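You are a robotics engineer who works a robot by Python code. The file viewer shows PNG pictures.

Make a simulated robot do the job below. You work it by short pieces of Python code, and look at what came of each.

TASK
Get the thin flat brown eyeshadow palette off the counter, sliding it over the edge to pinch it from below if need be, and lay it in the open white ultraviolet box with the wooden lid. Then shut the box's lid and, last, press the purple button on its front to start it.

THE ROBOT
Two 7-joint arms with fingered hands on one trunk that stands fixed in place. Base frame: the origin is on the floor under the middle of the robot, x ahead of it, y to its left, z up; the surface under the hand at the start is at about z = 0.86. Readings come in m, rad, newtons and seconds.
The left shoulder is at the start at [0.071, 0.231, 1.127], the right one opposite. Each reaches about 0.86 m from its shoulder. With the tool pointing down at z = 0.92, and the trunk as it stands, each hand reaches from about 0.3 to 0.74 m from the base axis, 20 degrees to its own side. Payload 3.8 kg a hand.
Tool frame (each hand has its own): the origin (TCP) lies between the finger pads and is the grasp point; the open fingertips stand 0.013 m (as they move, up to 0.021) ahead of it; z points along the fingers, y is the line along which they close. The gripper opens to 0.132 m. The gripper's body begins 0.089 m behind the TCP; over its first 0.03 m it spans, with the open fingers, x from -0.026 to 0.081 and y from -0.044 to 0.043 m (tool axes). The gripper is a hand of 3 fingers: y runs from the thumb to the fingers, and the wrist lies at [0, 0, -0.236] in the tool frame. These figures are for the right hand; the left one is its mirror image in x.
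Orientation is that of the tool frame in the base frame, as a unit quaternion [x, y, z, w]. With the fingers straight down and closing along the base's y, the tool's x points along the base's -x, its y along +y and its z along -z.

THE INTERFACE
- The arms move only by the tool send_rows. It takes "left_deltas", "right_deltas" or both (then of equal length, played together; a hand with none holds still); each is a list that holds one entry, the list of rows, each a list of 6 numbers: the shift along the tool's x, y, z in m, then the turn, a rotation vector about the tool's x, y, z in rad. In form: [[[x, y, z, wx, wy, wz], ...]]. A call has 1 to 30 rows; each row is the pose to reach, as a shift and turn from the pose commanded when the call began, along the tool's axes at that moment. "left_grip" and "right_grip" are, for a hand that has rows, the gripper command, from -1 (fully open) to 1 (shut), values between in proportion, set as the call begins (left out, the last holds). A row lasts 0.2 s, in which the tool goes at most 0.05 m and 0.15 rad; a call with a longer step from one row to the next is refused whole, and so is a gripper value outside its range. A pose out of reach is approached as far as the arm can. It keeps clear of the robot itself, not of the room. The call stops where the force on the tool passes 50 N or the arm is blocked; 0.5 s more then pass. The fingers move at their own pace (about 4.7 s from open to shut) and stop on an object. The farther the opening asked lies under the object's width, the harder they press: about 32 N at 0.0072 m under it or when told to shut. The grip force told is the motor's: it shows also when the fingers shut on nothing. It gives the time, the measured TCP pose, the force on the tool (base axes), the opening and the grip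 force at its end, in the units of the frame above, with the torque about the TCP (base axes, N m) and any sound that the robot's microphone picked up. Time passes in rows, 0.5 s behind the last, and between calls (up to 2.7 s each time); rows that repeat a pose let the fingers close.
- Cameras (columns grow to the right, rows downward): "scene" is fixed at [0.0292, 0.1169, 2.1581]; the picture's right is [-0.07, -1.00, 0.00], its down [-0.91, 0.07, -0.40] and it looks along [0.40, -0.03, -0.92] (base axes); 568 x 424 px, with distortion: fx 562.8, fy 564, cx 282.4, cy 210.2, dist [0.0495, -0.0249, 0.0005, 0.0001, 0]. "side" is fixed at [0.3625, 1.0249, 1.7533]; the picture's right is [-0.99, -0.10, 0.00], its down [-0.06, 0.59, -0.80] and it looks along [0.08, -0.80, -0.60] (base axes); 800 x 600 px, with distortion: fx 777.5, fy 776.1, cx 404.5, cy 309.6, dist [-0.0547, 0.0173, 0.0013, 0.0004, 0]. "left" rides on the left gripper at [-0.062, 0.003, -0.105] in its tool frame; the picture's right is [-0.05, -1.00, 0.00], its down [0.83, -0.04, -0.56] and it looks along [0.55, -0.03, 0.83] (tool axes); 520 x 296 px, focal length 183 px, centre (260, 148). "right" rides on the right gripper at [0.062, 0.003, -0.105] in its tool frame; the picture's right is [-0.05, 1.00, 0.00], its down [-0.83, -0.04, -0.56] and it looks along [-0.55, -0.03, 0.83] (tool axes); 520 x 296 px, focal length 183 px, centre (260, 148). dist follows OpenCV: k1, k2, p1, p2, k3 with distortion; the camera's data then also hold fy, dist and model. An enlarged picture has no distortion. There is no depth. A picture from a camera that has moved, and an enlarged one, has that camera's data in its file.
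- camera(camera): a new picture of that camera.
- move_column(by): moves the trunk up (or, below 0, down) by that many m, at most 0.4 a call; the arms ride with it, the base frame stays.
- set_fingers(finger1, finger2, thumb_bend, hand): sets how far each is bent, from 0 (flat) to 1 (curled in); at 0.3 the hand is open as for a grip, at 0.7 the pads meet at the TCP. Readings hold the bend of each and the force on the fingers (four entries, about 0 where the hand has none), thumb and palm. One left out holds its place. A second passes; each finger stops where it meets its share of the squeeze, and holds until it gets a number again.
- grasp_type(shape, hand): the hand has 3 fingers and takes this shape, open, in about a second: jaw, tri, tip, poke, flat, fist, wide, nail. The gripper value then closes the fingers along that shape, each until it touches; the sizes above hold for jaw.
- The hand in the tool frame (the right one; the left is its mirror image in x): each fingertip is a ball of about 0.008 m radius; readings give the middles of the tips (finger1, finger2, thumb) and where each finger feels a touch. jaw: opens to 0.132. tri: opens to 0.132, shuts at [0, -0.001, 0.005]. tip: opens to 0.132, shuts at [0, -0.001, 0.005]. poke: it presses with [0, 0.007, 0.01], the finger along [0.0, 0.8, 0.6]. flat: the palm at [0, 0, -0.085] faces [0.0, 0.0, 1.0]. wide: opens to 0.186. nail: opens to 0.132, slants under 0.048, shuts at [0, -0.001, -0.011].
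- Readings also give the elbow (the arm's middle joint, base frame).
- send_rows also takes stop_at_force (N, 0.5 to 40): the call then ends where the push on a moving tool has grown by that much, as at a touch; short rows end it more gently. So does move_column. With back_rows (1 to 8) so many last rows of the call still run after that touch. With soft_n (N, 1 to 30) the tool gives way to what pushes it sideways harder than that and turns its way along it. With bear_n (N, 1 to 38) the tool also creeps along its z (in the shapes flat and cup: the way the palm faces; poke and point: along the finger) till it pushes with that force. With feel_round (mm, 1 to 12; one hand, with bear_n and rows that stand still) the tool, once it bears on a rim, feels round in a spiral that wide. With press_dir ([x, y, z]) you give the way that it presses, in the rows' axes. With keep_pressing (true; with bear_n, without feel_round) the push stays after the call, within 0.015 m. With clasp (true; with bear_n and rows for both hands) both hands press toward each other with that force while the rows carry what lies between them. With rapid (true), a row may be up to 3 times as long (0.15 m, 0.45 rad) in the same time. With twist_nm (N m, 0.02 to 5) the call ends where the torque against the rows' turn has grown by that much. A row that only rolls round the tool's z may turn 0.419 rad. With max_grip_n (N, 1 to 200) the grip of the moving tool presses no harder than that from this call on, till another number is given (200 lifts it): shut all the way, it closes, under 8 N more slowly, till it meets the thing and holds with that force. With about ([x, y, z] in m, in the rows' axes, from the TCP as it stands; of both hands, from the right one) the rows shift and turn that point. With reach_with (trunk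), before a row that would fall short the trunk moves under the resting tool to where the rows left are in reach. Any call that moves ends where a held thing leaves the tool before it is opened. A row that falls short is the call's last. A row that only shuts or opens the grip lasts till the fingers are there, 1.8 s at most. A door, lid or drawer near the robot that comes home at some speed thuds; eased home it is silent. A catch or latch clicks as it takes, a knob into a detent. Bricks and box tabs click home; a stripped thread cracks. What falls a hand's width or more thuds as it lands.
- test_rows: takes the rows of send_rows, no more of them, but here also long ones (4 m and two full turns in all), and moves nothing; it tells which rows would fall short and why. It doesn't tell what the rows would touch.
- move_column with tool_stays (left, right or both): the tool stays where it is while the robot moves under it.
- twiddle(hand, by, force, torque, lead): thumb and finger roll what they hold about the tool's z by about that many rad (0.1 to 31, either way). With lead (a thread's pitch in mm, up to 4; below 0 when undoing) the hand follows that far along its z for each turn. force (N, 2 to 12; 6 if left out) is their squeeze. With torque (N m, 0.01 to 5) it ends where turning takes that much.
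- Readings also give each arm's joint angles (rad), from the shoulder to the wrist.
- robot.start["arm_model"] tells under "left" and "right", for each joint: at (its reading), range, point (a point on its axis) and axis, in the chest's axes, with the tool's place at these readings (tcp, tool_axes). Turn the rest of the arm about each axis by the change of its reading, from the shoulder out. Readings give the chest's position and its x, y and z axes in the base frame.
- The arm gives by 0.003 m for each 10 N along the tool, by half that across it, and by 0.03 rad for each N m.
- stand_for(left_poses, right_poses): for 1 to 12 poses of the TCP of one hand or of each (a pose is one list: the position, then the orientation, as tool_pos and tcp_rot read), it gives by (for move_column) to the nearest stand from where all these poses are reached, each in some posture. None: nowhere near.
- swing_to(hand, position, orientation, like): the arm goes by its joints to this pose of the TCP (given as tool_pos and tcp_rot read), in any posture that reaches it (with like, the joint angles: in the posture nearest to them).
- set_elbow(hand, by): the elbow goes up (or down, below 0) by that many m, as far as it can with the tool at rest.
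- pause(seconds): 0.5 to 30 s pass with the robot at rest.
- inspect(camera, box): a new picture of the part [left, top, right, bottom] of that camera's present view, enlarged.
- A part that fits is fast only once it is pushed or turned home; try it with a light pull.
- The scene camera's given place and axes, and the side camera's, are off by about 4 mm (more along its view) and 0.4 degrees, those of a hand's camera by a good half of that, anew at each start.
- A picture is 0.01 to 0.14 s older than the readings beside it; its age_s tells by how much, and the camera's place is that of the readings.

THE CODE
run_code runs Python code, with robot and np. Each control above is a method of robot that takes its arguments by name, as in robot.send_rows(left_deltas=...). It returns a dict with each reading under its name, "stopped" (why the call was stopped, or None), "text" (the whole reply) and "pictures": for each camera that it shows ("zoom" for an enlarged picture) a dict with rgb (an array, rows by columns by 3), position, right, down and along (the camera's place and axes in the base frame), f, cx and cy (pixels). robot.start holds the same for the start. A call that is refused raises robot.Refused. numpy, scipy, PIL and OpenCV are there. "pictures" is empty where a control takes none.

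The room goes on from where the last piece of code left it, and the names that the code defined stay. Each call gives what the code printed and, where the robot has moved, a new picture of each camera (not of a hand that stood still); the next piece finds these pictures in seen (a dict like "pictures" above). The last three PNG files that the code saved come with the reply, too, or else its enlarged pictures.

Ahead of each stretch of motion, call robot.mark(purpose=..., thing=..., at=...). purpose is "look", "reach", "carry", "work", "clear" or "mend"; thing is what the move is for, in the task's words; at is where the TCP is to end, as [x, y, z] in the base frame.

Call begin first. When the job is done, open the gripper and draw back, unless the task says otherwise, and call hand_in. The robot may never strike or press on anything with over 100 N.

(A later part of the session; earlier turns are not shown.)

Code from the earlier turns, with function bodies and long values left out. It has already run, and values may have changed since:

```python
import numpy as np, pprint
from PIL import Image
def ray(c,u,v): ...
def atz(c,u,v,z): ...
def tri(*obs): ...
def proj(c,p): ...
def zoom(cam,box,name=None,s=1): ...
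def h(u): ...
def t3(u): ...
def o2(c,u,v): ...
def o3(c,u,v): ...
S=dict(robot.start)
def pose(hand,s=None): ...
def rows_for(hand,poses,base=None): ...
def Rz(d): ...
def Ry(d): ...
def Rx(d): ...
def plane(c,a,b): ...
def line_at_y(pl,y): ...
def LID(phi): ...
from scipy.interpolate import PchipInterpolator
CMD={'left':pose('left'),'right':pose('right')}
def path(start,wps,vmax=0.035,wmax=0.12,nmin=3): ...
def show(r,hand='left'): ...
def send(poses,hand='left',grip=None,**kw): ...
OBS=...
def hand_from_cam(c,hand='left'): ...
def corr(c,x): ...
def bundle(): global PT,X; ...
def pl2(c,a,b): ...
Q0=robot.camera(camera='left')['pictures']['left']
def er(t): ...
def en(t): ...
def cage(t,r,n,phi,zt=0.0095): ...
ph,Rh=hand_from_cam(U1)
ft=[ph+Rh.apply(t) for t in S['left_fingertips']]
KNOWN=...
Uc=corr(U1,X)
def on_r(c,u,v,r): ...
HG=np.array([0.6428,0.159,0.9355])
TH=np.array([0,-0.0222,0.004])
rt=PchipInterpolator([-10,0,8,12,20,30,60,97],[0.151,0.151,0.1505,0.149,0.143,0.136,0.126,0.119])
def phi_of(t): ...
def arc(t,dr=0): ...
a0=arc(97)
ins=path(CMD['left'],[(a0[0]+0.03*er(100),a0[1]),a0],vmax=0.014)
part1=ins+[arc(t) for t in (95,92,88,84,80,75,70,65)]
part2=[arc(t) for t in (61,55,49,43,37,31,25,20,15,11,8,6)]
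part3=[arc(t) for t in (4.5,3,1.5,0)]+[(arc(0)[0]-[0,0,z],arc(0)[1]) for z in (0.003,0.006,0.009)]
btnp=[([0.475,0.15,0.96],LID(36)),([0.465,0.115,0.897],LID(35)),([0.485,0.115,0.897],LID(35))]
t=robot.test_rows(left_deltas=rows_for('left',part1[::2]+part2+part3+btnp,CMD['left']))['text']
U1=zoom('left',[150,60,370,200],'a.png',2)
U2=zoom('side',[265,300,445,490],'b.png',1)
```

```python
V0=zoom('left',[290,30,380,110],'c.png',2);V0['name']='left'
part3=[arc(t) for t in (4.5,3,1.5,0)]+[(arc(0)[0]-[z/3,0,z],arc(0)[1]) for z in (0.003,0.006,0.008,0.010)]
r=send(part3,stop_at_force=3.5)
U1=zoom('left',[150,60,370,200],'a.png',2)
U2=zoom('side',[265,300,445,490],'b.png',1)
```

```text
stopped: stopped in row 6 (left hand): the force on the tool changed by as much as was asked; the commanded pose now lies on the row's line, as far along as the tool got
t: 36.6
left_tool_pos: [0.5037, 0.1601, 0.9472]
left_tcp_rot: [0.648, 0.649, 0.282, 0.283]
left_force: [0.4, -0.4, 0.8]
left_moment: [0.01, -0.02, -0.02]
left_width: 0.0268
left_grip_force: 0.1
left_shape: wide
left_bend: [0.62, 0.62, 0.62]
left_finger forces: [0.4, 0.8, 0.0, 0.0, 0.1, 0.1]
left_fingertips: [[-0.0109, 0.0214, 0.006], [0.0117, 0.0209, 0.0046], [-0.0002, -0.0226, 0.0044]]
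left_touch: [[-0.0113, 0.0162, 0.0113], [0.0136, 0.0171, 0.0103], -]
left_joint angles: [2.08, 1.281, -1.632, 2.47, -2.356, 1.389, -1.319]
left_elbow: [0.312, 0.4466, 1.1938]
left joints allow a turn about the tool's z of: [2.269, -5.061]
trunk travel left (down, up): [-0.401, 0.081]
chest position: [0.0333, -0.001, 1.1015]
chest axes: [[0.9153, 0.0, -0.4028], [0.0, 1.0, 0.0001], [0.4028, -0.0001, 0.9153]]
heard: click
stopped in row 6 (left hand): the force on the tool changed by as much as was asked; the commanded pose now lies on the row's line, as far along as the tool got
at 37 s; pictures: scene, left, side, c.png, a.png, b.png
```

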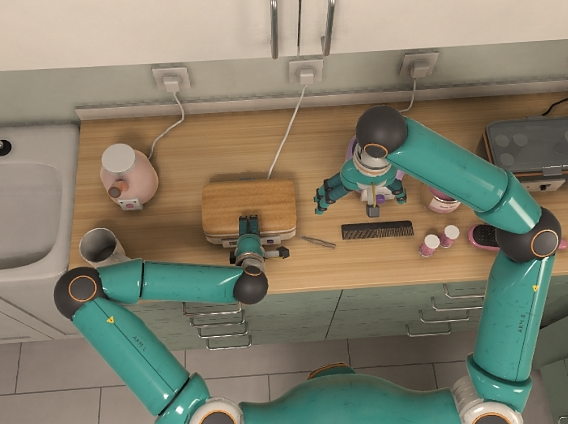

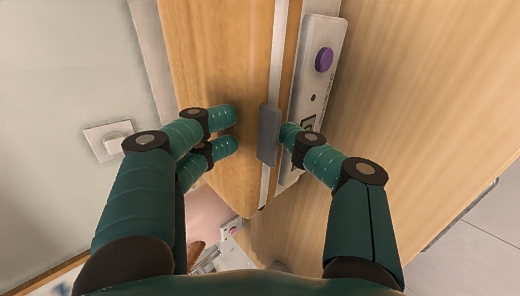

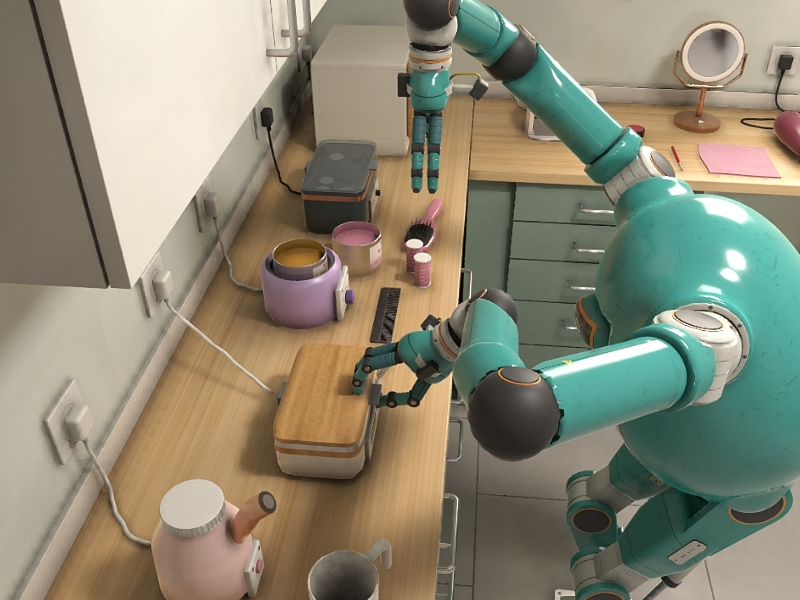

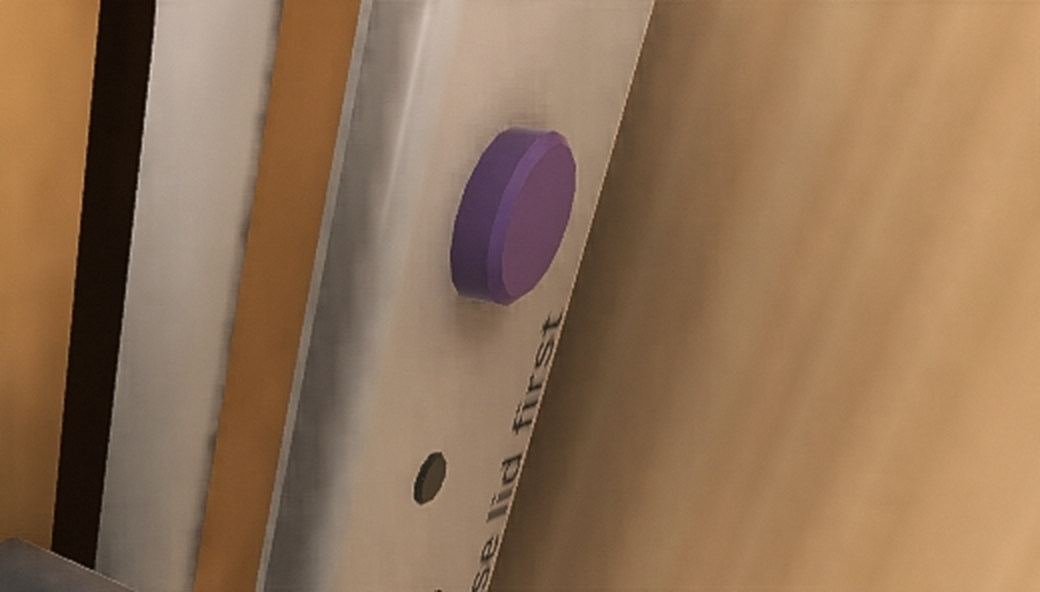

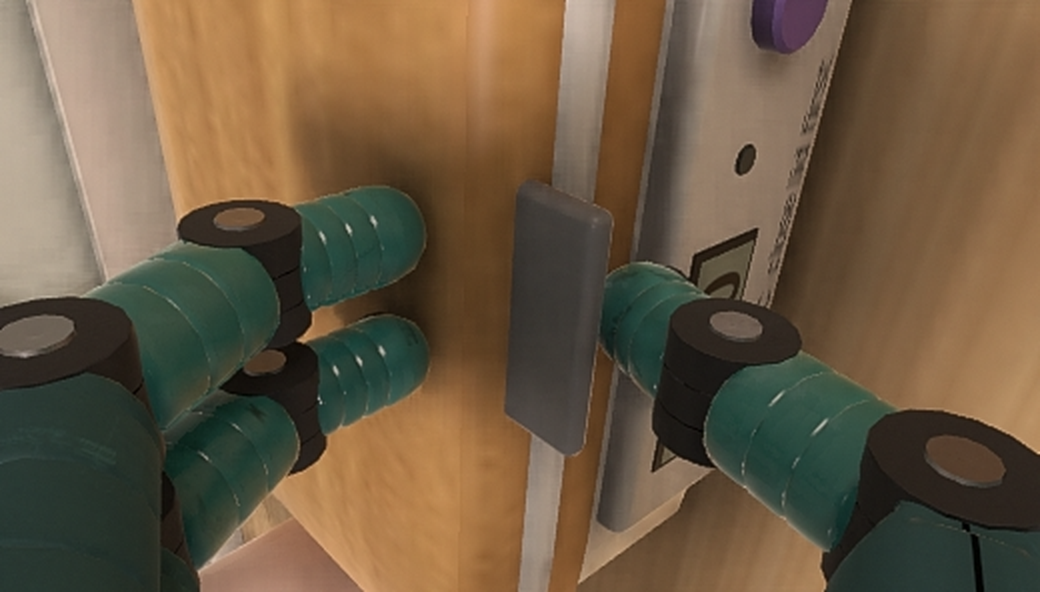

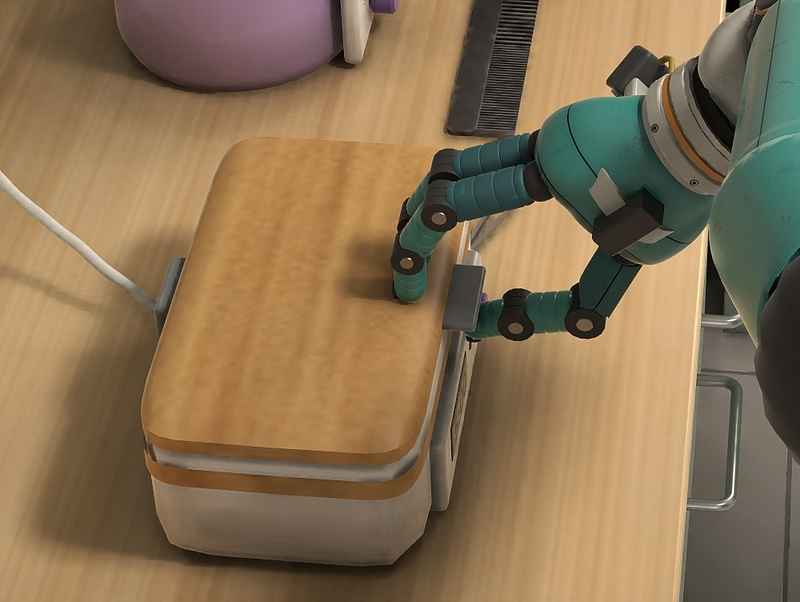

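```python
V1=zoom('left',[280,30,370,110],'c.png',2);V1['name']='left'
pc=np.array(S['left_tool_pos']);CMD['left']=(np.array([pc[0],0.159,pc[2]]),LID(47))
ps=[(CMD['left'][0]+[-0.001,0,0.001],LID(47))]
ps+=path(ps[0],[([0.488,0.157,0.9495],LID(42)),([0.460,0.122,0.945],LID(33))],vmax=0.014)
t=robot.test_rows(left_deltas=rows_for('left',ps,CMD['left']))['text'];print(t)
assert t.startswith('every row')
robot.mark(purpose='clear',thing="the box's wooden lid",at=[0.460,0.122,0.945])
r=send(ps,grip=1-2*0.038/0.186)
assert not r['stopped']
robot.mark(purpose='reach',thing="purple button",at=[0.475,0.1146,0.897])
show(robot.grasp_type(shape='poke',hand='left'))
U2=zoom('side',[300,310,480,490],'b.png',1)
```

```text
every row is in reach
left fingertips at the last pose, as now bent (base frame): [[0.482, 0.111, 0.95], [0.481, 0.135, 0.95], [0.443, 0.123, 0.927]]
stopped: None
t: 38.5
left_tool_pos: [0.4596, 0.1224, 0.9427]
left_tcp_rot: [0.677, 0.679, 0.202, 0.2]
left_force: [-0.8, 0.2, -0.7]
left_moment: [0.0, 0.0, 0.0]
left_width: 0.0376
left_grip_force: 0.1
left_shape: wide
left_bend: [0.58, 0.58, 0.59]
left_finger forces: [0.0, 0.1, 0.1, 0.0, 0.0, 0.0]
left_fingertips: [[-0.0115, 0.0275, 0.0057], [0.0117, 0.028, 0.0047], [0.0005, -0.0278, 0.0036]]
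left_joint angles: [2.161, 1.169, -1.548, 2.416, -1.972, 1.415, -1.346]
left_elbow: [0.3299, 0.4119, 1.2103]
left joints allow a turn about the tool's z of: [1.745, -4.538]
trunk travel left (down, up): [-0.401, 0.081]
chest position: [0.0334, -0.0009, 1.1015]
chest axes: [[0.9152, 0.0, -0.4029], [0.0, 1.0, 0.0], [0.4029, 0.0, 0.9152]]
stopped: None
t: 40.1
left_tool_pos: [0.4598, 0.1228, 0.9424]
left_tcp_rot: [0.678, 0.677, 0.204, 0.201]
left_force: [1.0, 0.6, -0.5]
left_moment: [-0.01, 0.0, 0.0]
left_width: 0.0
left_grip_force: 0.0
left_shape: poke
left_bend: [0.74, 0.72, 1.0]
left_finger forces: [0.0, 0.1, 0.0, 0.1, 0.1, 0.0]
left_fingertips: [[-0.0116, 0.013, -0.0184], [0.0123, 0.018, -0.0174], [-0.0002, 0.0258, -0.0149]]
left_joint angles: [2.159, 1.171, -1.55, 2.416, -1.974, 1.415, -1.347]
left_elbow: [0.3285, 0.4139, 1.2133]
trunk travel left (down, up): [-0.401, 0.081]
chest position: [0.0333, -0.001, 1.1014]
chest axes: [[0.9152, 0.0, -0.4029], [0.0, 1.0, 0.0001], [0.4029, -0.0001, 0.9152]]
at 40 s; pictures: scene, left, side, c.png, b.png
```

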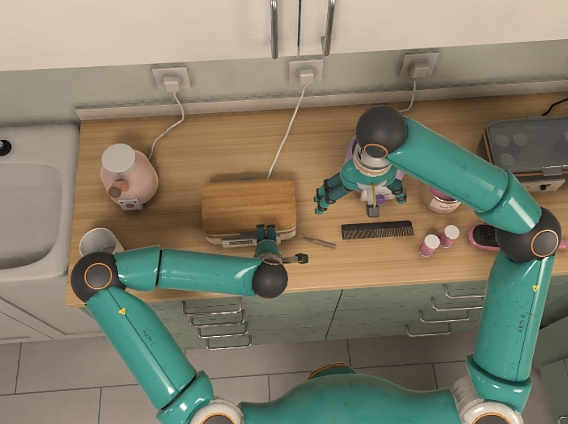

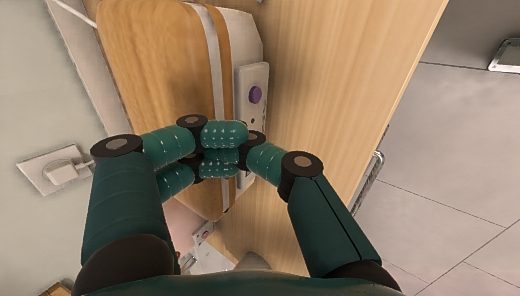

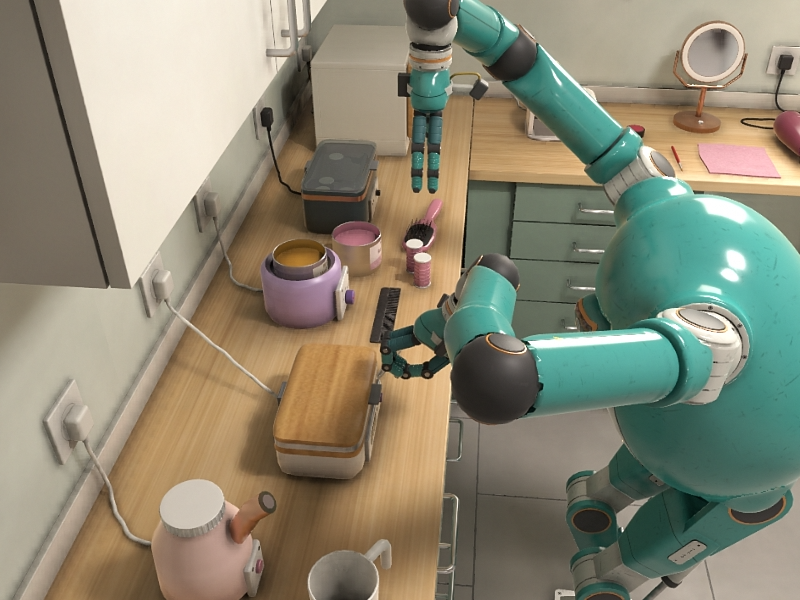

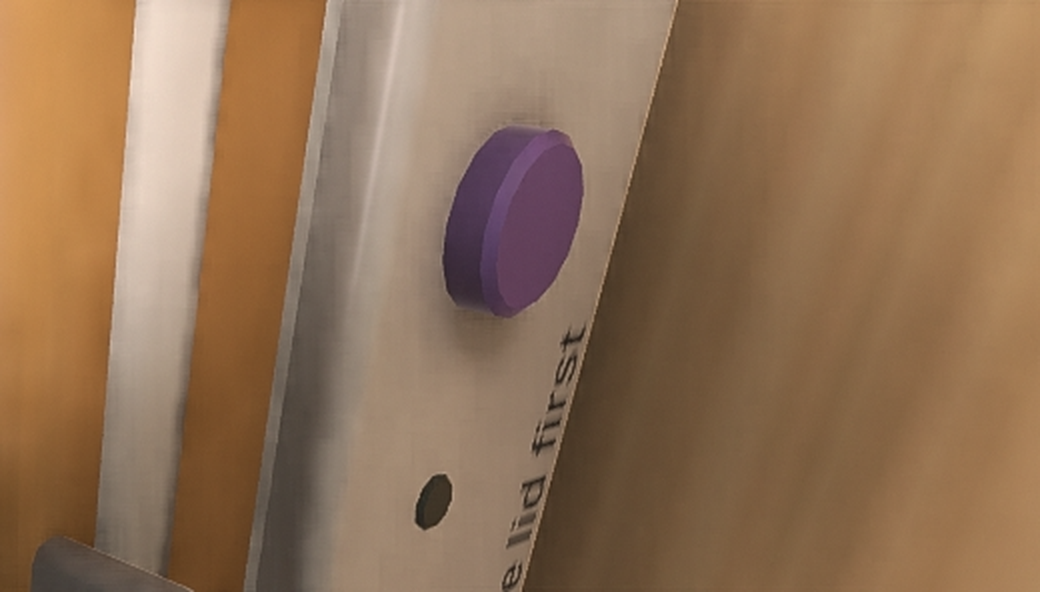

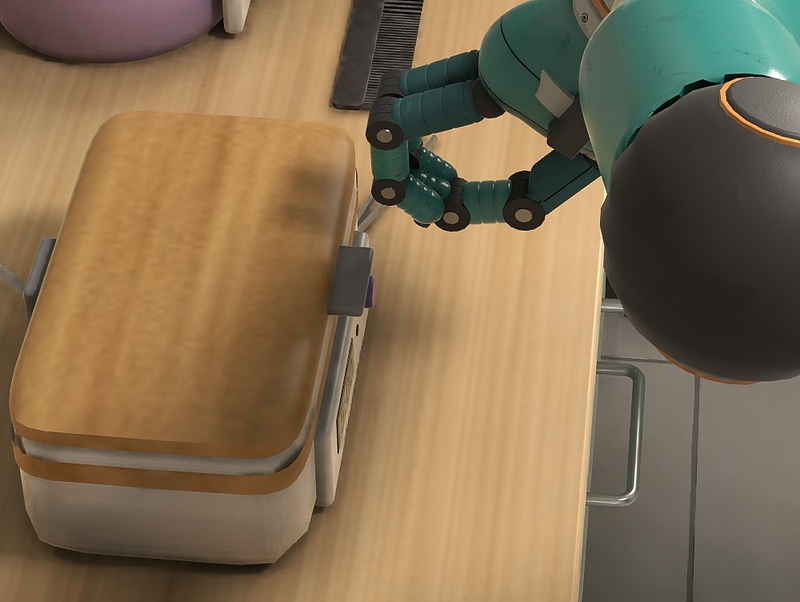

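```python
W0=zoom('left',[60,60,400,260],'a.png',3);W0['name']='left'
W1=zoom('side',[350,300,470,420],'b.png',1);W1['name']='side'
print(robot.test_rows(left_deltas=[[[0,0,0,0,0,0]]])['text'])
print(hand_from_cam(W0)[0])
```

```text
every row is in reach
left fingertips at the last pose, as now bent (base frame): [[0.461, 0.111, 0.966], [0.466, 0.135, 0.968], [0.473, 0.123, 0.969]]
[0.4609 0.1234 0.9418]
at 40 s; pictures: scene, side, a.png, b.png
```

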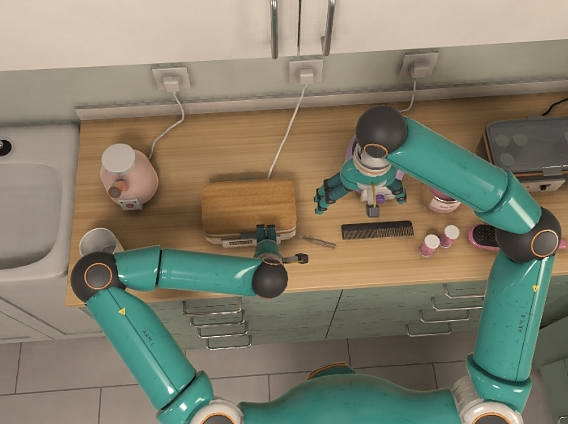

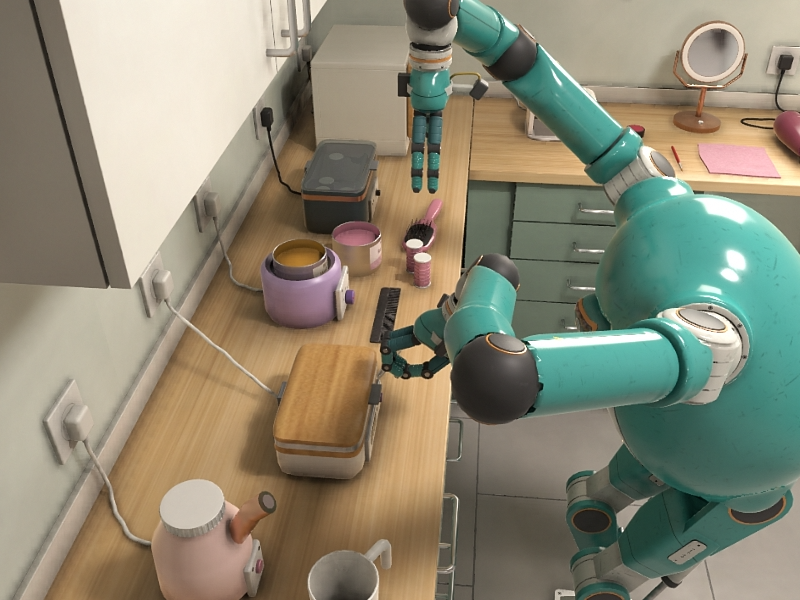

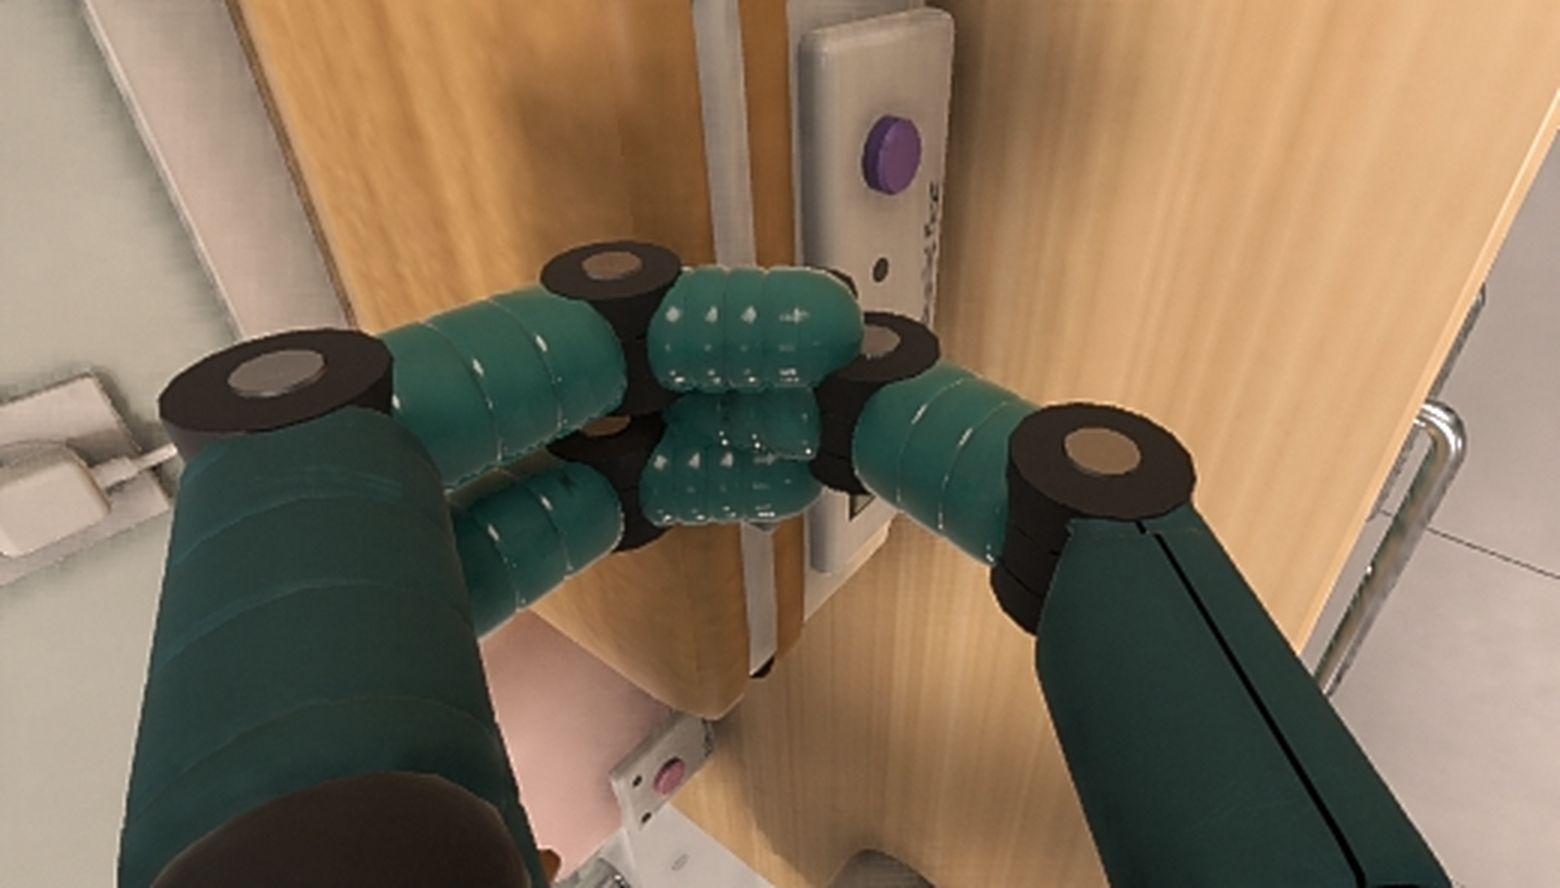

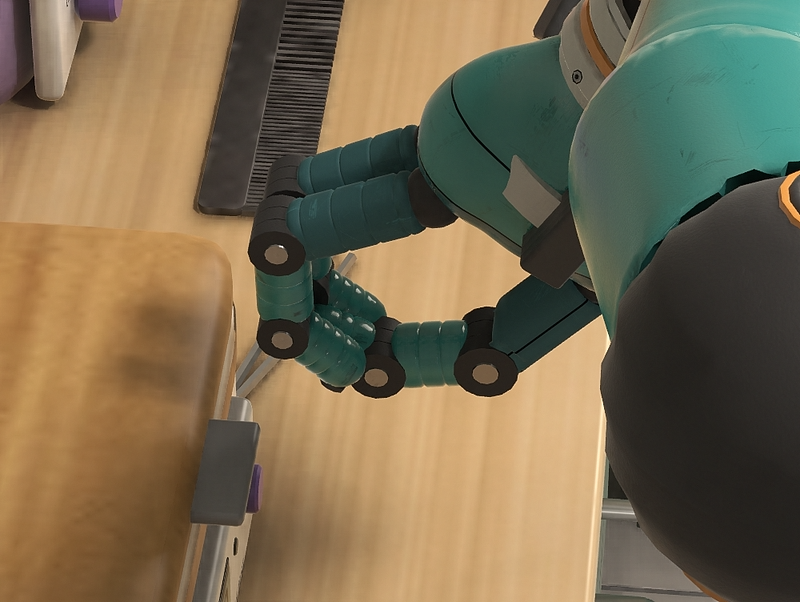

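```python
robot.mark(purpose='mend',thing="purple button",at=[0.460,0.122,0.945])
show(robot.set_fingers(thumb_bend=0.45,hand='left'))
W1=zoom('side',[350,300,470,420],'b.png',1)
```

```text
stopped: None
t: 41.4
left_tool_pos: [0.4604, 0.1223, 0.9428]
left_tcp_rot: [0.677, 0.678, 0.202, 0.201]
left_force: [-0.3, 0.4, 0.0]
left_mean force: [-0.08, -0.19, 0.24]
left_moment: [-0.03, 0.01, 0.0]
left_width: 0.0004
left_grip_force: 0.0
left_shape: fingers
left_bend: [0.75, 0.73, 1.0]
left_finger forces: [0.0, 0.0, 0.1, 0.0, 0.1, 0.0]
left_fingertips: [[-0.0122, 0.0142, -0.0238], [0.0117, 0.0169, -0.0221], [0.0001, 0.0238, -0.0236]]
left_joint angles: [2.159, 1.171, -1.55, 2.416, -1.974, 1.414, -1.347]
left_elbow: [0.3285, 0.4139, 1.2133]
trunk travel left (down, up): [-0.401, 0.081]
chest position: [0.0334, -0.0009, 1.1015]
chest axes: [[0.9152, 0.0, -0.403], [0.0, 1.0, 0.0], [0.403, 0.0, 0.9152]]
at 41 s; pictures: scene, side, b.png
```

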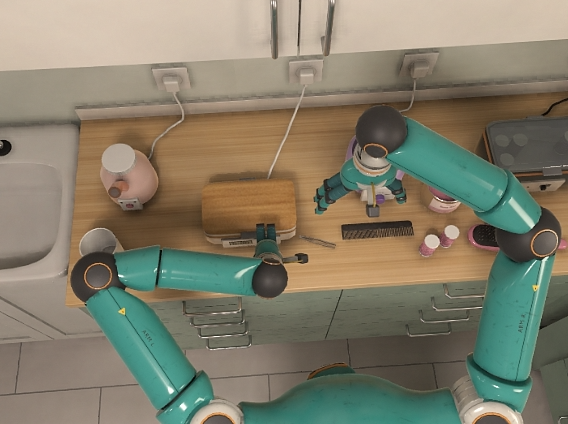

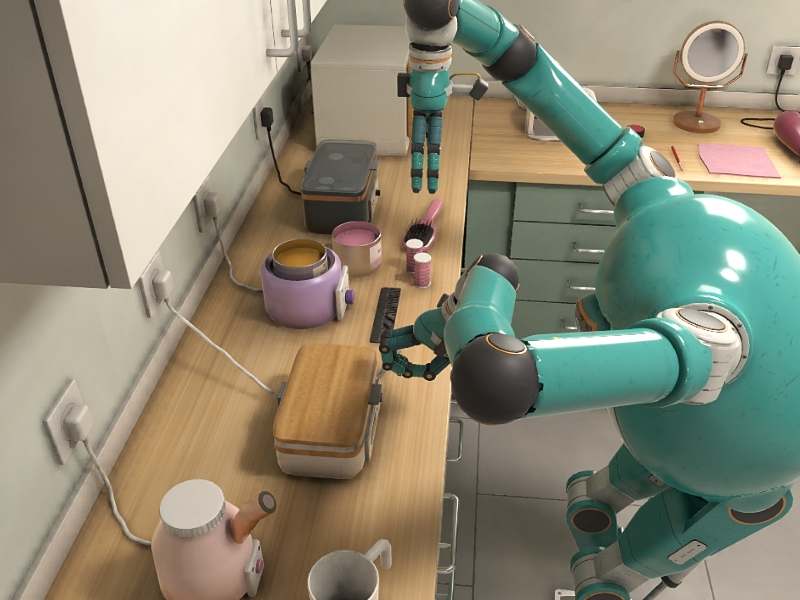

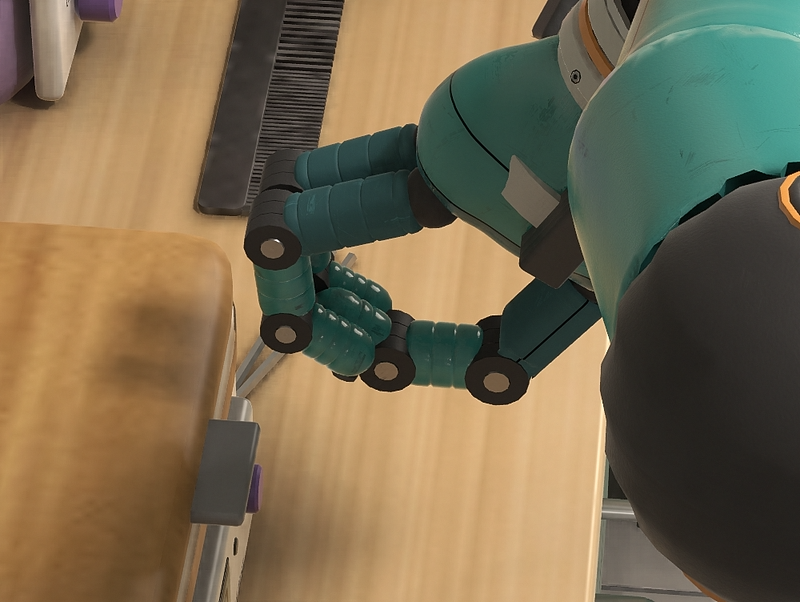

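```python
robot.mark(purpose='mend',thing="purple button",at=[0.458,0.116,0.965])
r=send(path(CMD['left'],[([0.458,0.116,0.965],LID(33))],vmax=0.02))
show(robot.grasp_type(shape='jaw',hand='left'))
W1=zoom('side',[330,290,480,440],'b.png',1)
```

```text
stopped: None
t: 42.7
left_tool_pos: [0.4597, 0.1171, 0.9634]
left_tcp_rot: [0.677, 0.678, 0.202, 0.2]
left_force: [-0.3, 0.9, 0.1]
left_moment: [-0.01, 0.0, -0.01]
left_width: 0.0
left_grip_force: 0.1
left_shape: fingers
left_bend: [0.75, 0.73, 1.0]
left_finger forces: [0.0, 0.0, 0.1, 0.0, 0.1, 0.0]
left_fingertips: [[-0.0115, 0.0139, -0.0243], [0.0117, 0.0169, -0.0221], [0.0001, 0.0238, -0.0236]]
left_joint angles: [2.211, 1.166, -1.532, 2.403, -1.908, 1.422, -1.358]
left_elbow: [0.3287, 0.4042, 1.2253]
left joints allow a turn about the tool's z of: [1.745, -4.538]
trunk travel left (down, up): [-0.401, 0.081]
chest position: [0.0332, 0.0011, 1.1015]
chest axes: [[0.916, 0.0, -0.4012], [0.0, 1.0, 0.0], [0.4012, 0.0, 0.916]]
stopped: None
t: 43.6
left_tool_pos: [0.4576, 0.1177, 0.9613]
left_tcp_rot: [0.677, 0.678, 0.203, 0.201]
left_force: [-1.2, 0.4, 0.6]
left_moment: [-0.01, -0.01, 0.0]
left_width: 0.1313
left_grip_force: 0.0
left_shape: jaw
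left_bend: [0.32, 0.3, 0.3]
left_finger forces: [0.0, 0.1, 0.0, 0.1, 0.0, 0.1]
left_fingertips: [[-0.0117, 0.0705, 0.0066], [0.0124, 0.0737, 0.0058], [-0.0001, -0.0742, 0.005]]
left_joint angles: [2.211, 1.166, -1.532, 2.403, -1.906, 1.422, -1.358]
left_elbow: [0.3287, 0.4042, 1.2253]
trunk travel left (down, up): [-0.401, 0.081]
chest position: [0.0332, 0.0011, 1.1013]
chest axes: [[0.9159, 0.0, -0.4015], [0.0, 1.0, 0.0], [0.4015, 0.0, 0.9159]]
at 44 s; pictures: scene, left, side, b.png
```

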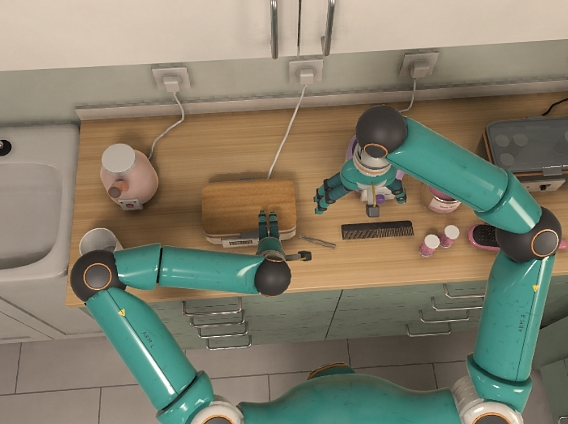

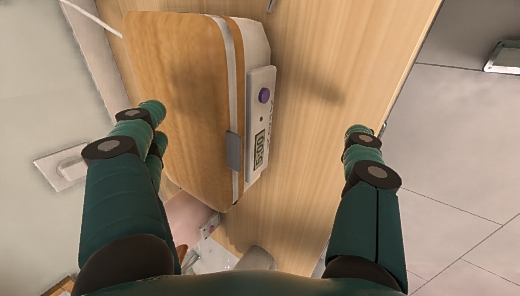

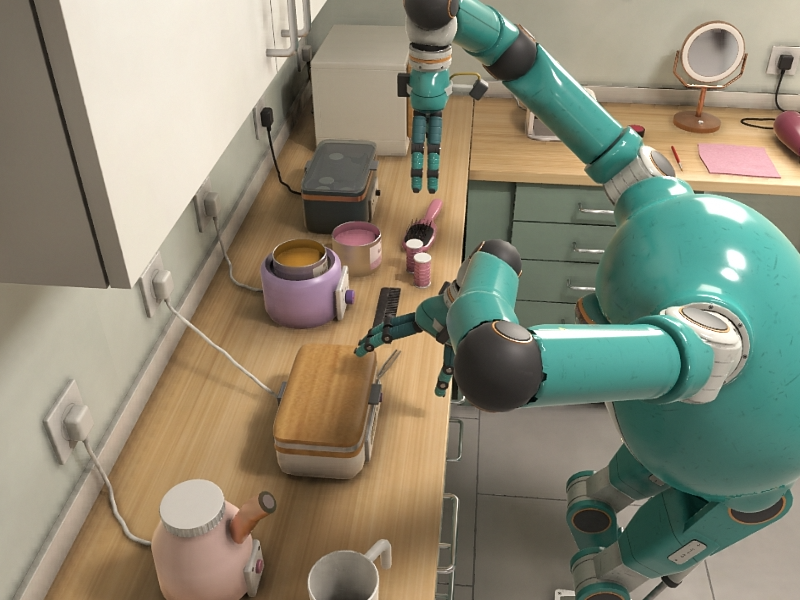

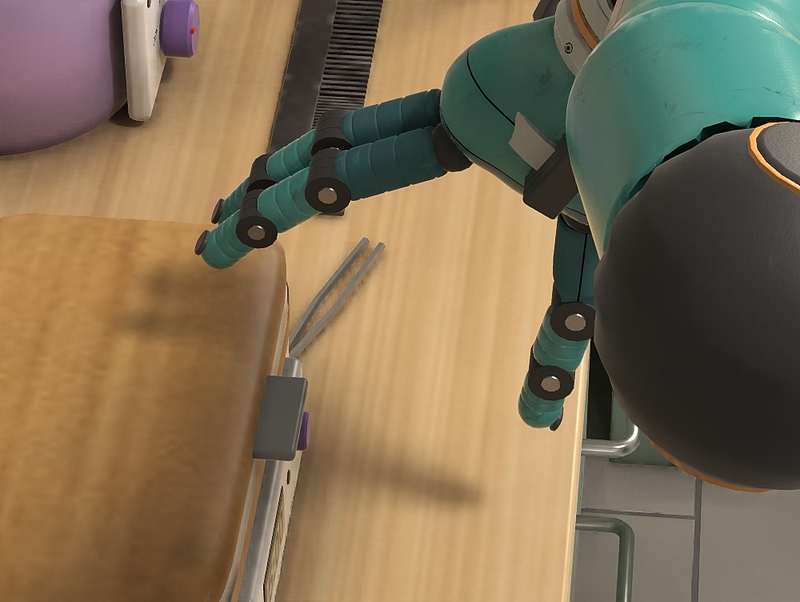

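```python
W2=zoom('left',[215,65,315,150],'c.png',2);W2['name']='left'
robot.mark(purpose='reach',thing="purple button",at=[0.475,0.1146,0.897])
show(robot.grasp_type(shape='poke',hand='left'))
W0=zoom('left',[60,60,400,260],'a.png',2);W0['name']='left'
W1=zoom('side',[330,290,480,440],'b.png',1);W1['name']='side'
```

```text
stopped: None
t: 45.2
left_tool_pos: [0.4577, 0.1178, 0.9613]
left_tcp_rot: [0.677, 0.678, 0.203, 0.201]
left_force: [-0.8, 0.4, 0.4]
left_moment: [-0.02, 0.0, 0.02]
left_width: 0.0001
left_grip_force: 0.0
left_shape: poke
left_bend: [0.74, 0.73, 1.0]
left_finger forces: [0.0, 0.0, 0.0, 0.1, 0.0, 0.0]
left_fingertips: [[-0.0118, 0.0134, -0.0189], [0.012, 0.0155, -0.0186], [0.0001, 0.0257, -0.0148]]
left_joint angles: [2.211, 1.166, -1.532, 2.403, -1.908, 1.422, -1.358]
left_elbow: [0.3287, 0.4042, 1.2253]
trunk travel left (down, up): [-0.401, 0.081]
chest position: [0.0333, 0.0011, 1.1013]
chest axes: [[0.9159, 0.0, -0.4015], [0.0, 1.0, 0.0], [0.4015, 0.0, 0.9159]]
at 45 s; pictures: scene, left, side, c.png, a.png, b.png
```

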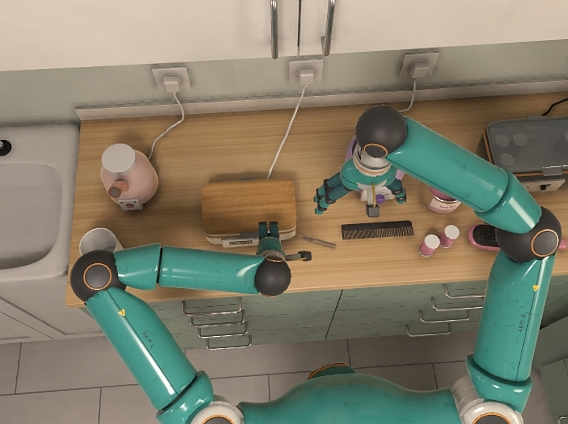

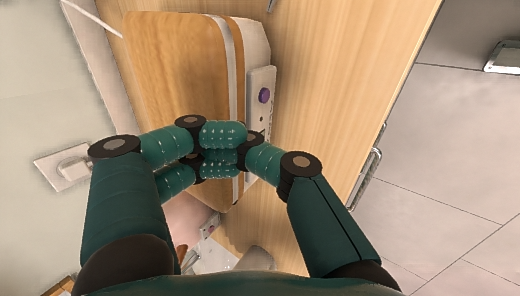

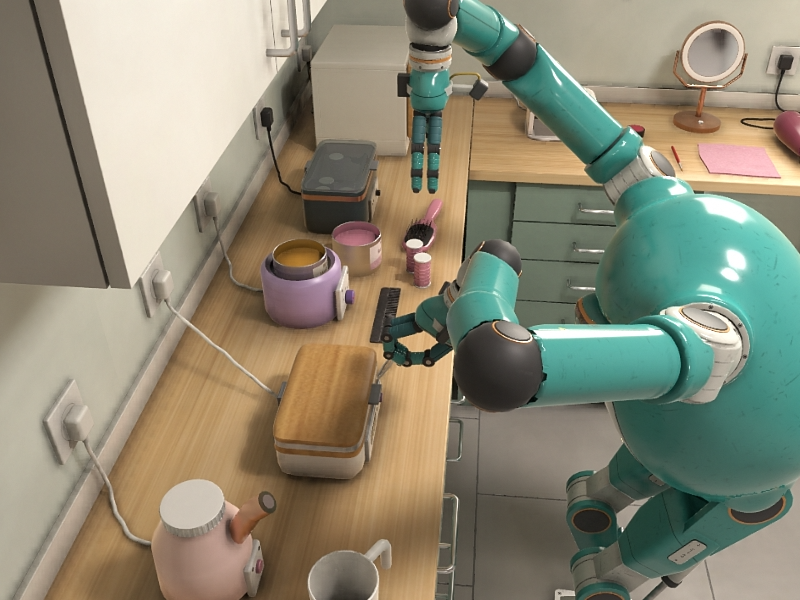

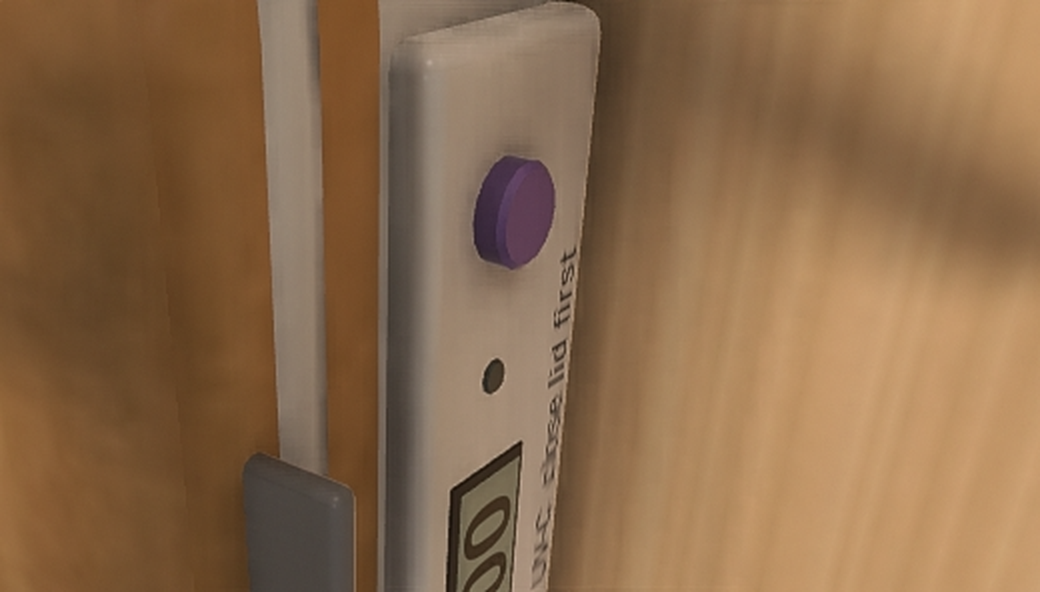

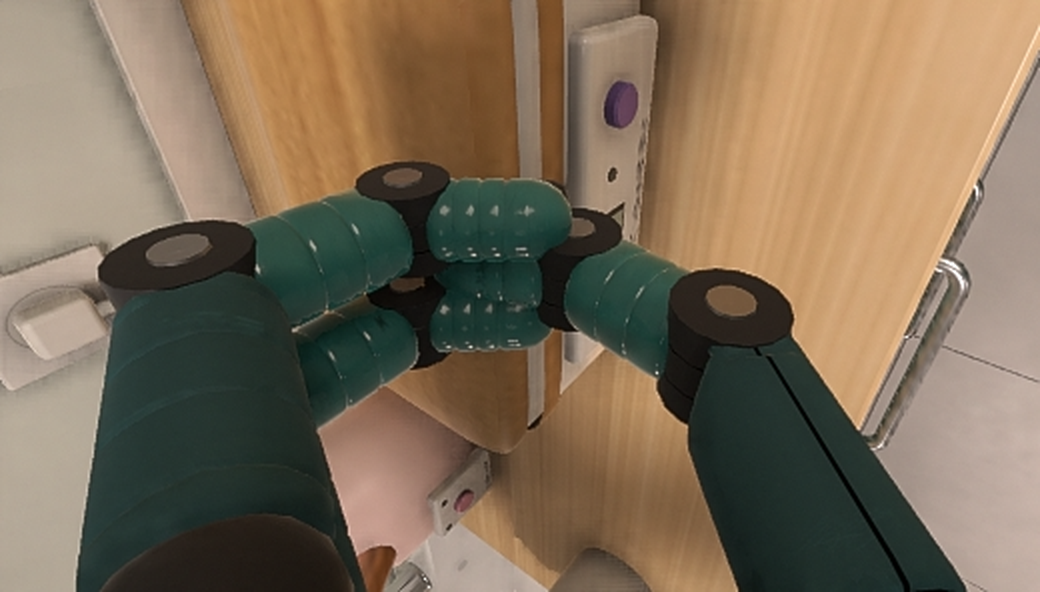

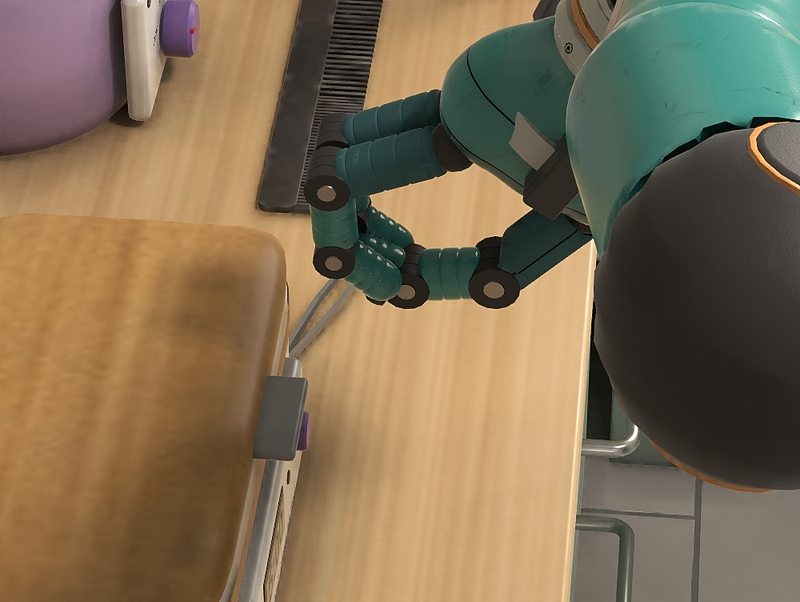

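```python
OBS['btn']+=[o2(V0,537,221),o2(V1,539,226),o2(W2,529,212)]
OBS['led']+=[o2(V0,432,479),o2(V1,435,502),o2(W2,494,376)]
bundle();print(PT['btn'],PT['led'])
print(tri(*[(corr(c,X),u,v) for c,u,v in OBS['btn'] if c['name']=='left']))
robot.mark(purpose='mend',thing="purple button",at=[0.458,0.116,0.965])
show(robot.set_fingers(finger1=0.05,finger2=0.05,thumb_bend=0.65,hand='left'))
W0=robot.camera(camera='left')['pictures']['left'];Image.fromarray(W0['rgb']).resize((1040,592),Image.LANCZOS).save('a.png')
W1=zoom('side',[320,280,480,440],'b.png',1);W1['name']='side'
```

```text
rms 0.74248071433474
[[-0.0003  0.0029  0.0026 -0.0006 -0.0007  0.0014]
 [-0.0015  0.0005 -0.0023  0.0002 -0.0008  0.0018]
 [ 0.0002 -0.0011 -0.0058  0.002  -0.0011 -0.0003]
 [ 0.002   0.0015 -0.0037 -0.005   0.0017 -0.0002]]
[0.4936 0.1143 0.8932] [0.4982 0.1416 0.8927]
(array([0.4933, 0.1142, 0.8936]), [0.0005, 0.0007, 0.0014, 0.001, 0.0009])
stopped: None
t: 46.5
left_tool_pos: [0.4577, 0.1178, 0.9613]
left_tcp_rot: [0.677, 0.678, 0.203, 0.201]
left_force: [-1.1, -0.1, -0.4]
left_mean force: [-0.17, -0.04, 0.27]
left_moment: [0.03, 0.04, 0.01]
left_width: 0.0002
left_grip_force: 0.1
left_shape: fingers
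left_bend: [0.75, 0.73, 0.98]
left_finger forces: [0.0, 0.0, 0.0, 0.0, 0.0, 0.0]
left_fingertips: [[-0.0116, 0.0116, -0.0185], [0.0124, 0.0149, -0.0171], [-0.0002, 0.0227, -0.0179]]
left_joint angles: [2.211, 1.166, -1.532, 2.403, -1.908, 1.422, -1.358]
left_elbow: [0.3287, 0.4042, 1.2253]
trunk travel left (down, up): [-0.401, 0.081]
chest position: [0.0333, 0.0011, 1.1013]
chest axes: [[0.9159, 0.0, -0.4015], [0.0, 1.0, 0.0], [0.4015, 0.0, 0.9159]]
at 47 s; pictures: scene, side, a.png, b.png
```

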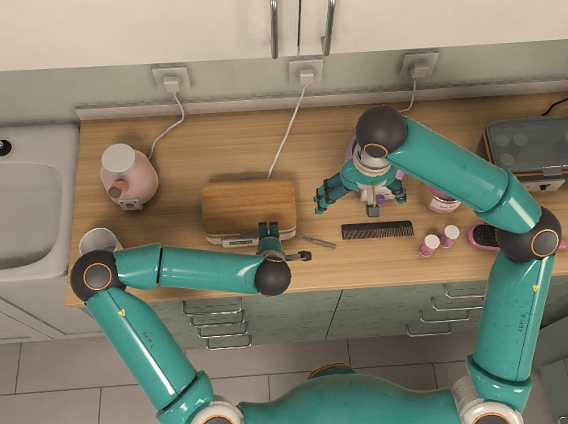

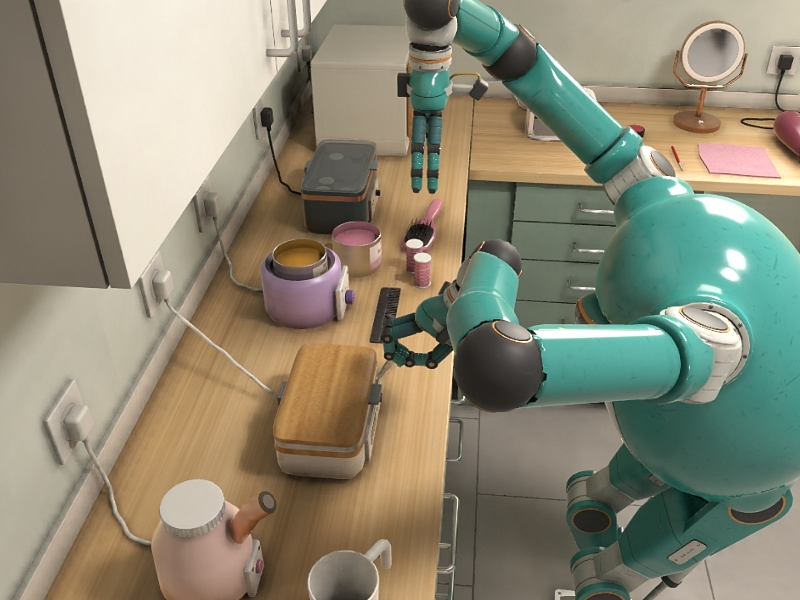

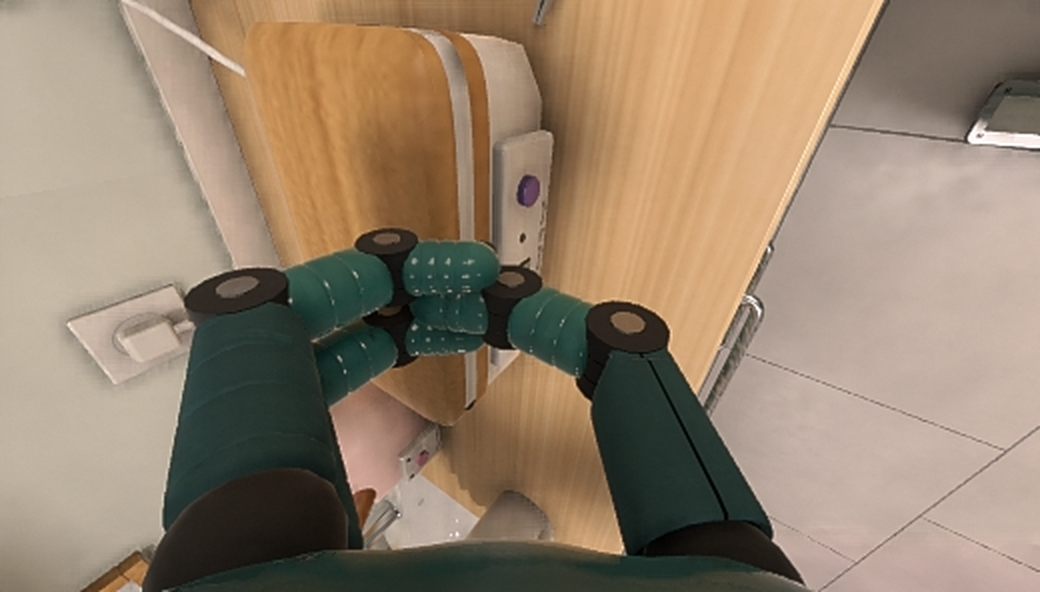

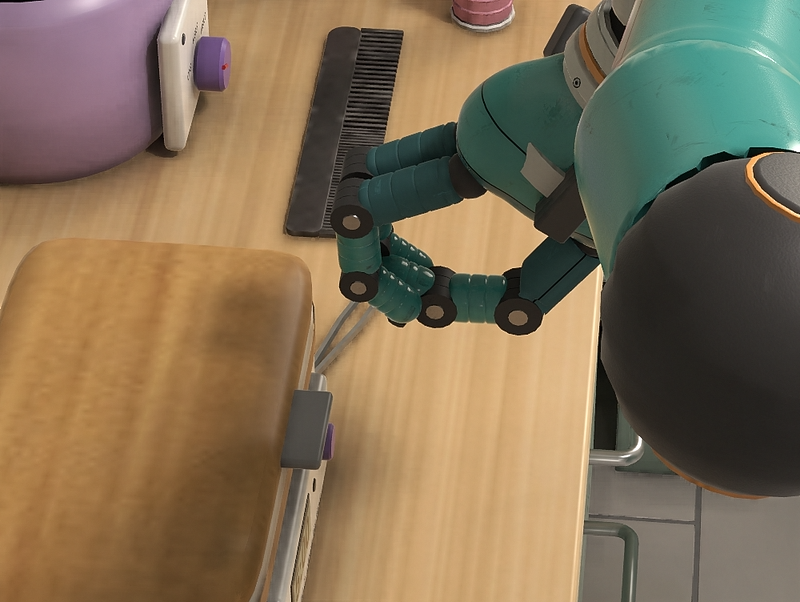

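```python
show(robot.grasp_type(shape='wide',hand='left'))
if max(S['left_bend'])<0.35:
    robot.mark(purpose='reach',thing="purple button",at=[0.49,0.1143,0.906])
    show(robot.set_fingers(thumb_bend=0.65,hand='left'))
W0=robot.camera(camera='left')['pictures']['left'];Image.fromarray(W0['rgb']).resize((1040,592),Image.LANCZOS).save('a.png')
W1=zoom('side',[320,280,480,440],'b.png',1);W1['name']='side'
```

```text
stopped: None
t: 47.4
left_tool_pos: [0.4577, 0.1178, 0.9613]
left_tcp_rot: [0.677, 0.678, 0.203, 0.201]
left_force: [0.9, 1.2, 0.4]
left_moment: [0.0, 0.0, 0.04]
left_width: 0.1789
left_grip_force: 0.1
left_shape: wide
left_bend: [0.01, 0.02, 0.0]
left_finger forces: [0.0, 0.1, 0.0, 0.0, 0.0, 0.0]
left_fingertips: [[-0.0125, 0.1019, -0.0121], [0.0121, 0.1014, -0.0126], [-0.0001, -0.0996, -0.012]]
left_joint angles: [2.211, 1.166, -1.532, 2.403, -1.908, 1.422, -1.358]
left_elbow: [0.3287, 0.4042, 1.2253]
trunk travel left (down, up): [-0.401, 0.081]
chest position: [0.0333, 0.0011, 1.1013]
chest axes: [[0.9159, 0.0, -0.4015], [0.0, 1.0, 0.0], [0.4015, 0.0, 0.9159]]
stopped: None
t: 48.8
left_tool_pos: [0.4577, 0.1178, 0.9613]
left_tcp_rot: [0.677, 0.678, 0.203, 0.201]
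left_force: [-0.8, 0.3, 0.4]
left_mean force: [0.23, -0.03, 0.09]
left_moment: [-0.04, 0.02, 0.01]
left_width: 0.1448
left_grip_force: 0.1
left_shape: fingers
left_bend: [0.04, 0.02, 0.17]
left_finger forces: [0.0, 0.0, 0.0, 0.1, 0.1, 0.0]
left_fingertips: [[-0.0117, 0.098, -0.008], [0.0128, 0.1019, -0.0125], [0.0, -0.0607, 0.0097]]
left_joint angles: [2.211, 1.166, -1.532, 2.403, -1.908, 1.422, -1.358]
left_elbow: [0.3287, 0.4042, 1.2253]
trunk travel left (down, up): [-0.401, 0.081]
chest position: [0.0333, 0.0011, 1.1013]
chest axes: [[0.9159, 0.0, -0.4015], [0.0, 1.0, 0.0], [0.4015, 0.0, 0.9159]]
at 49 s; pictures: scene, left, side, a.png, b.png
```

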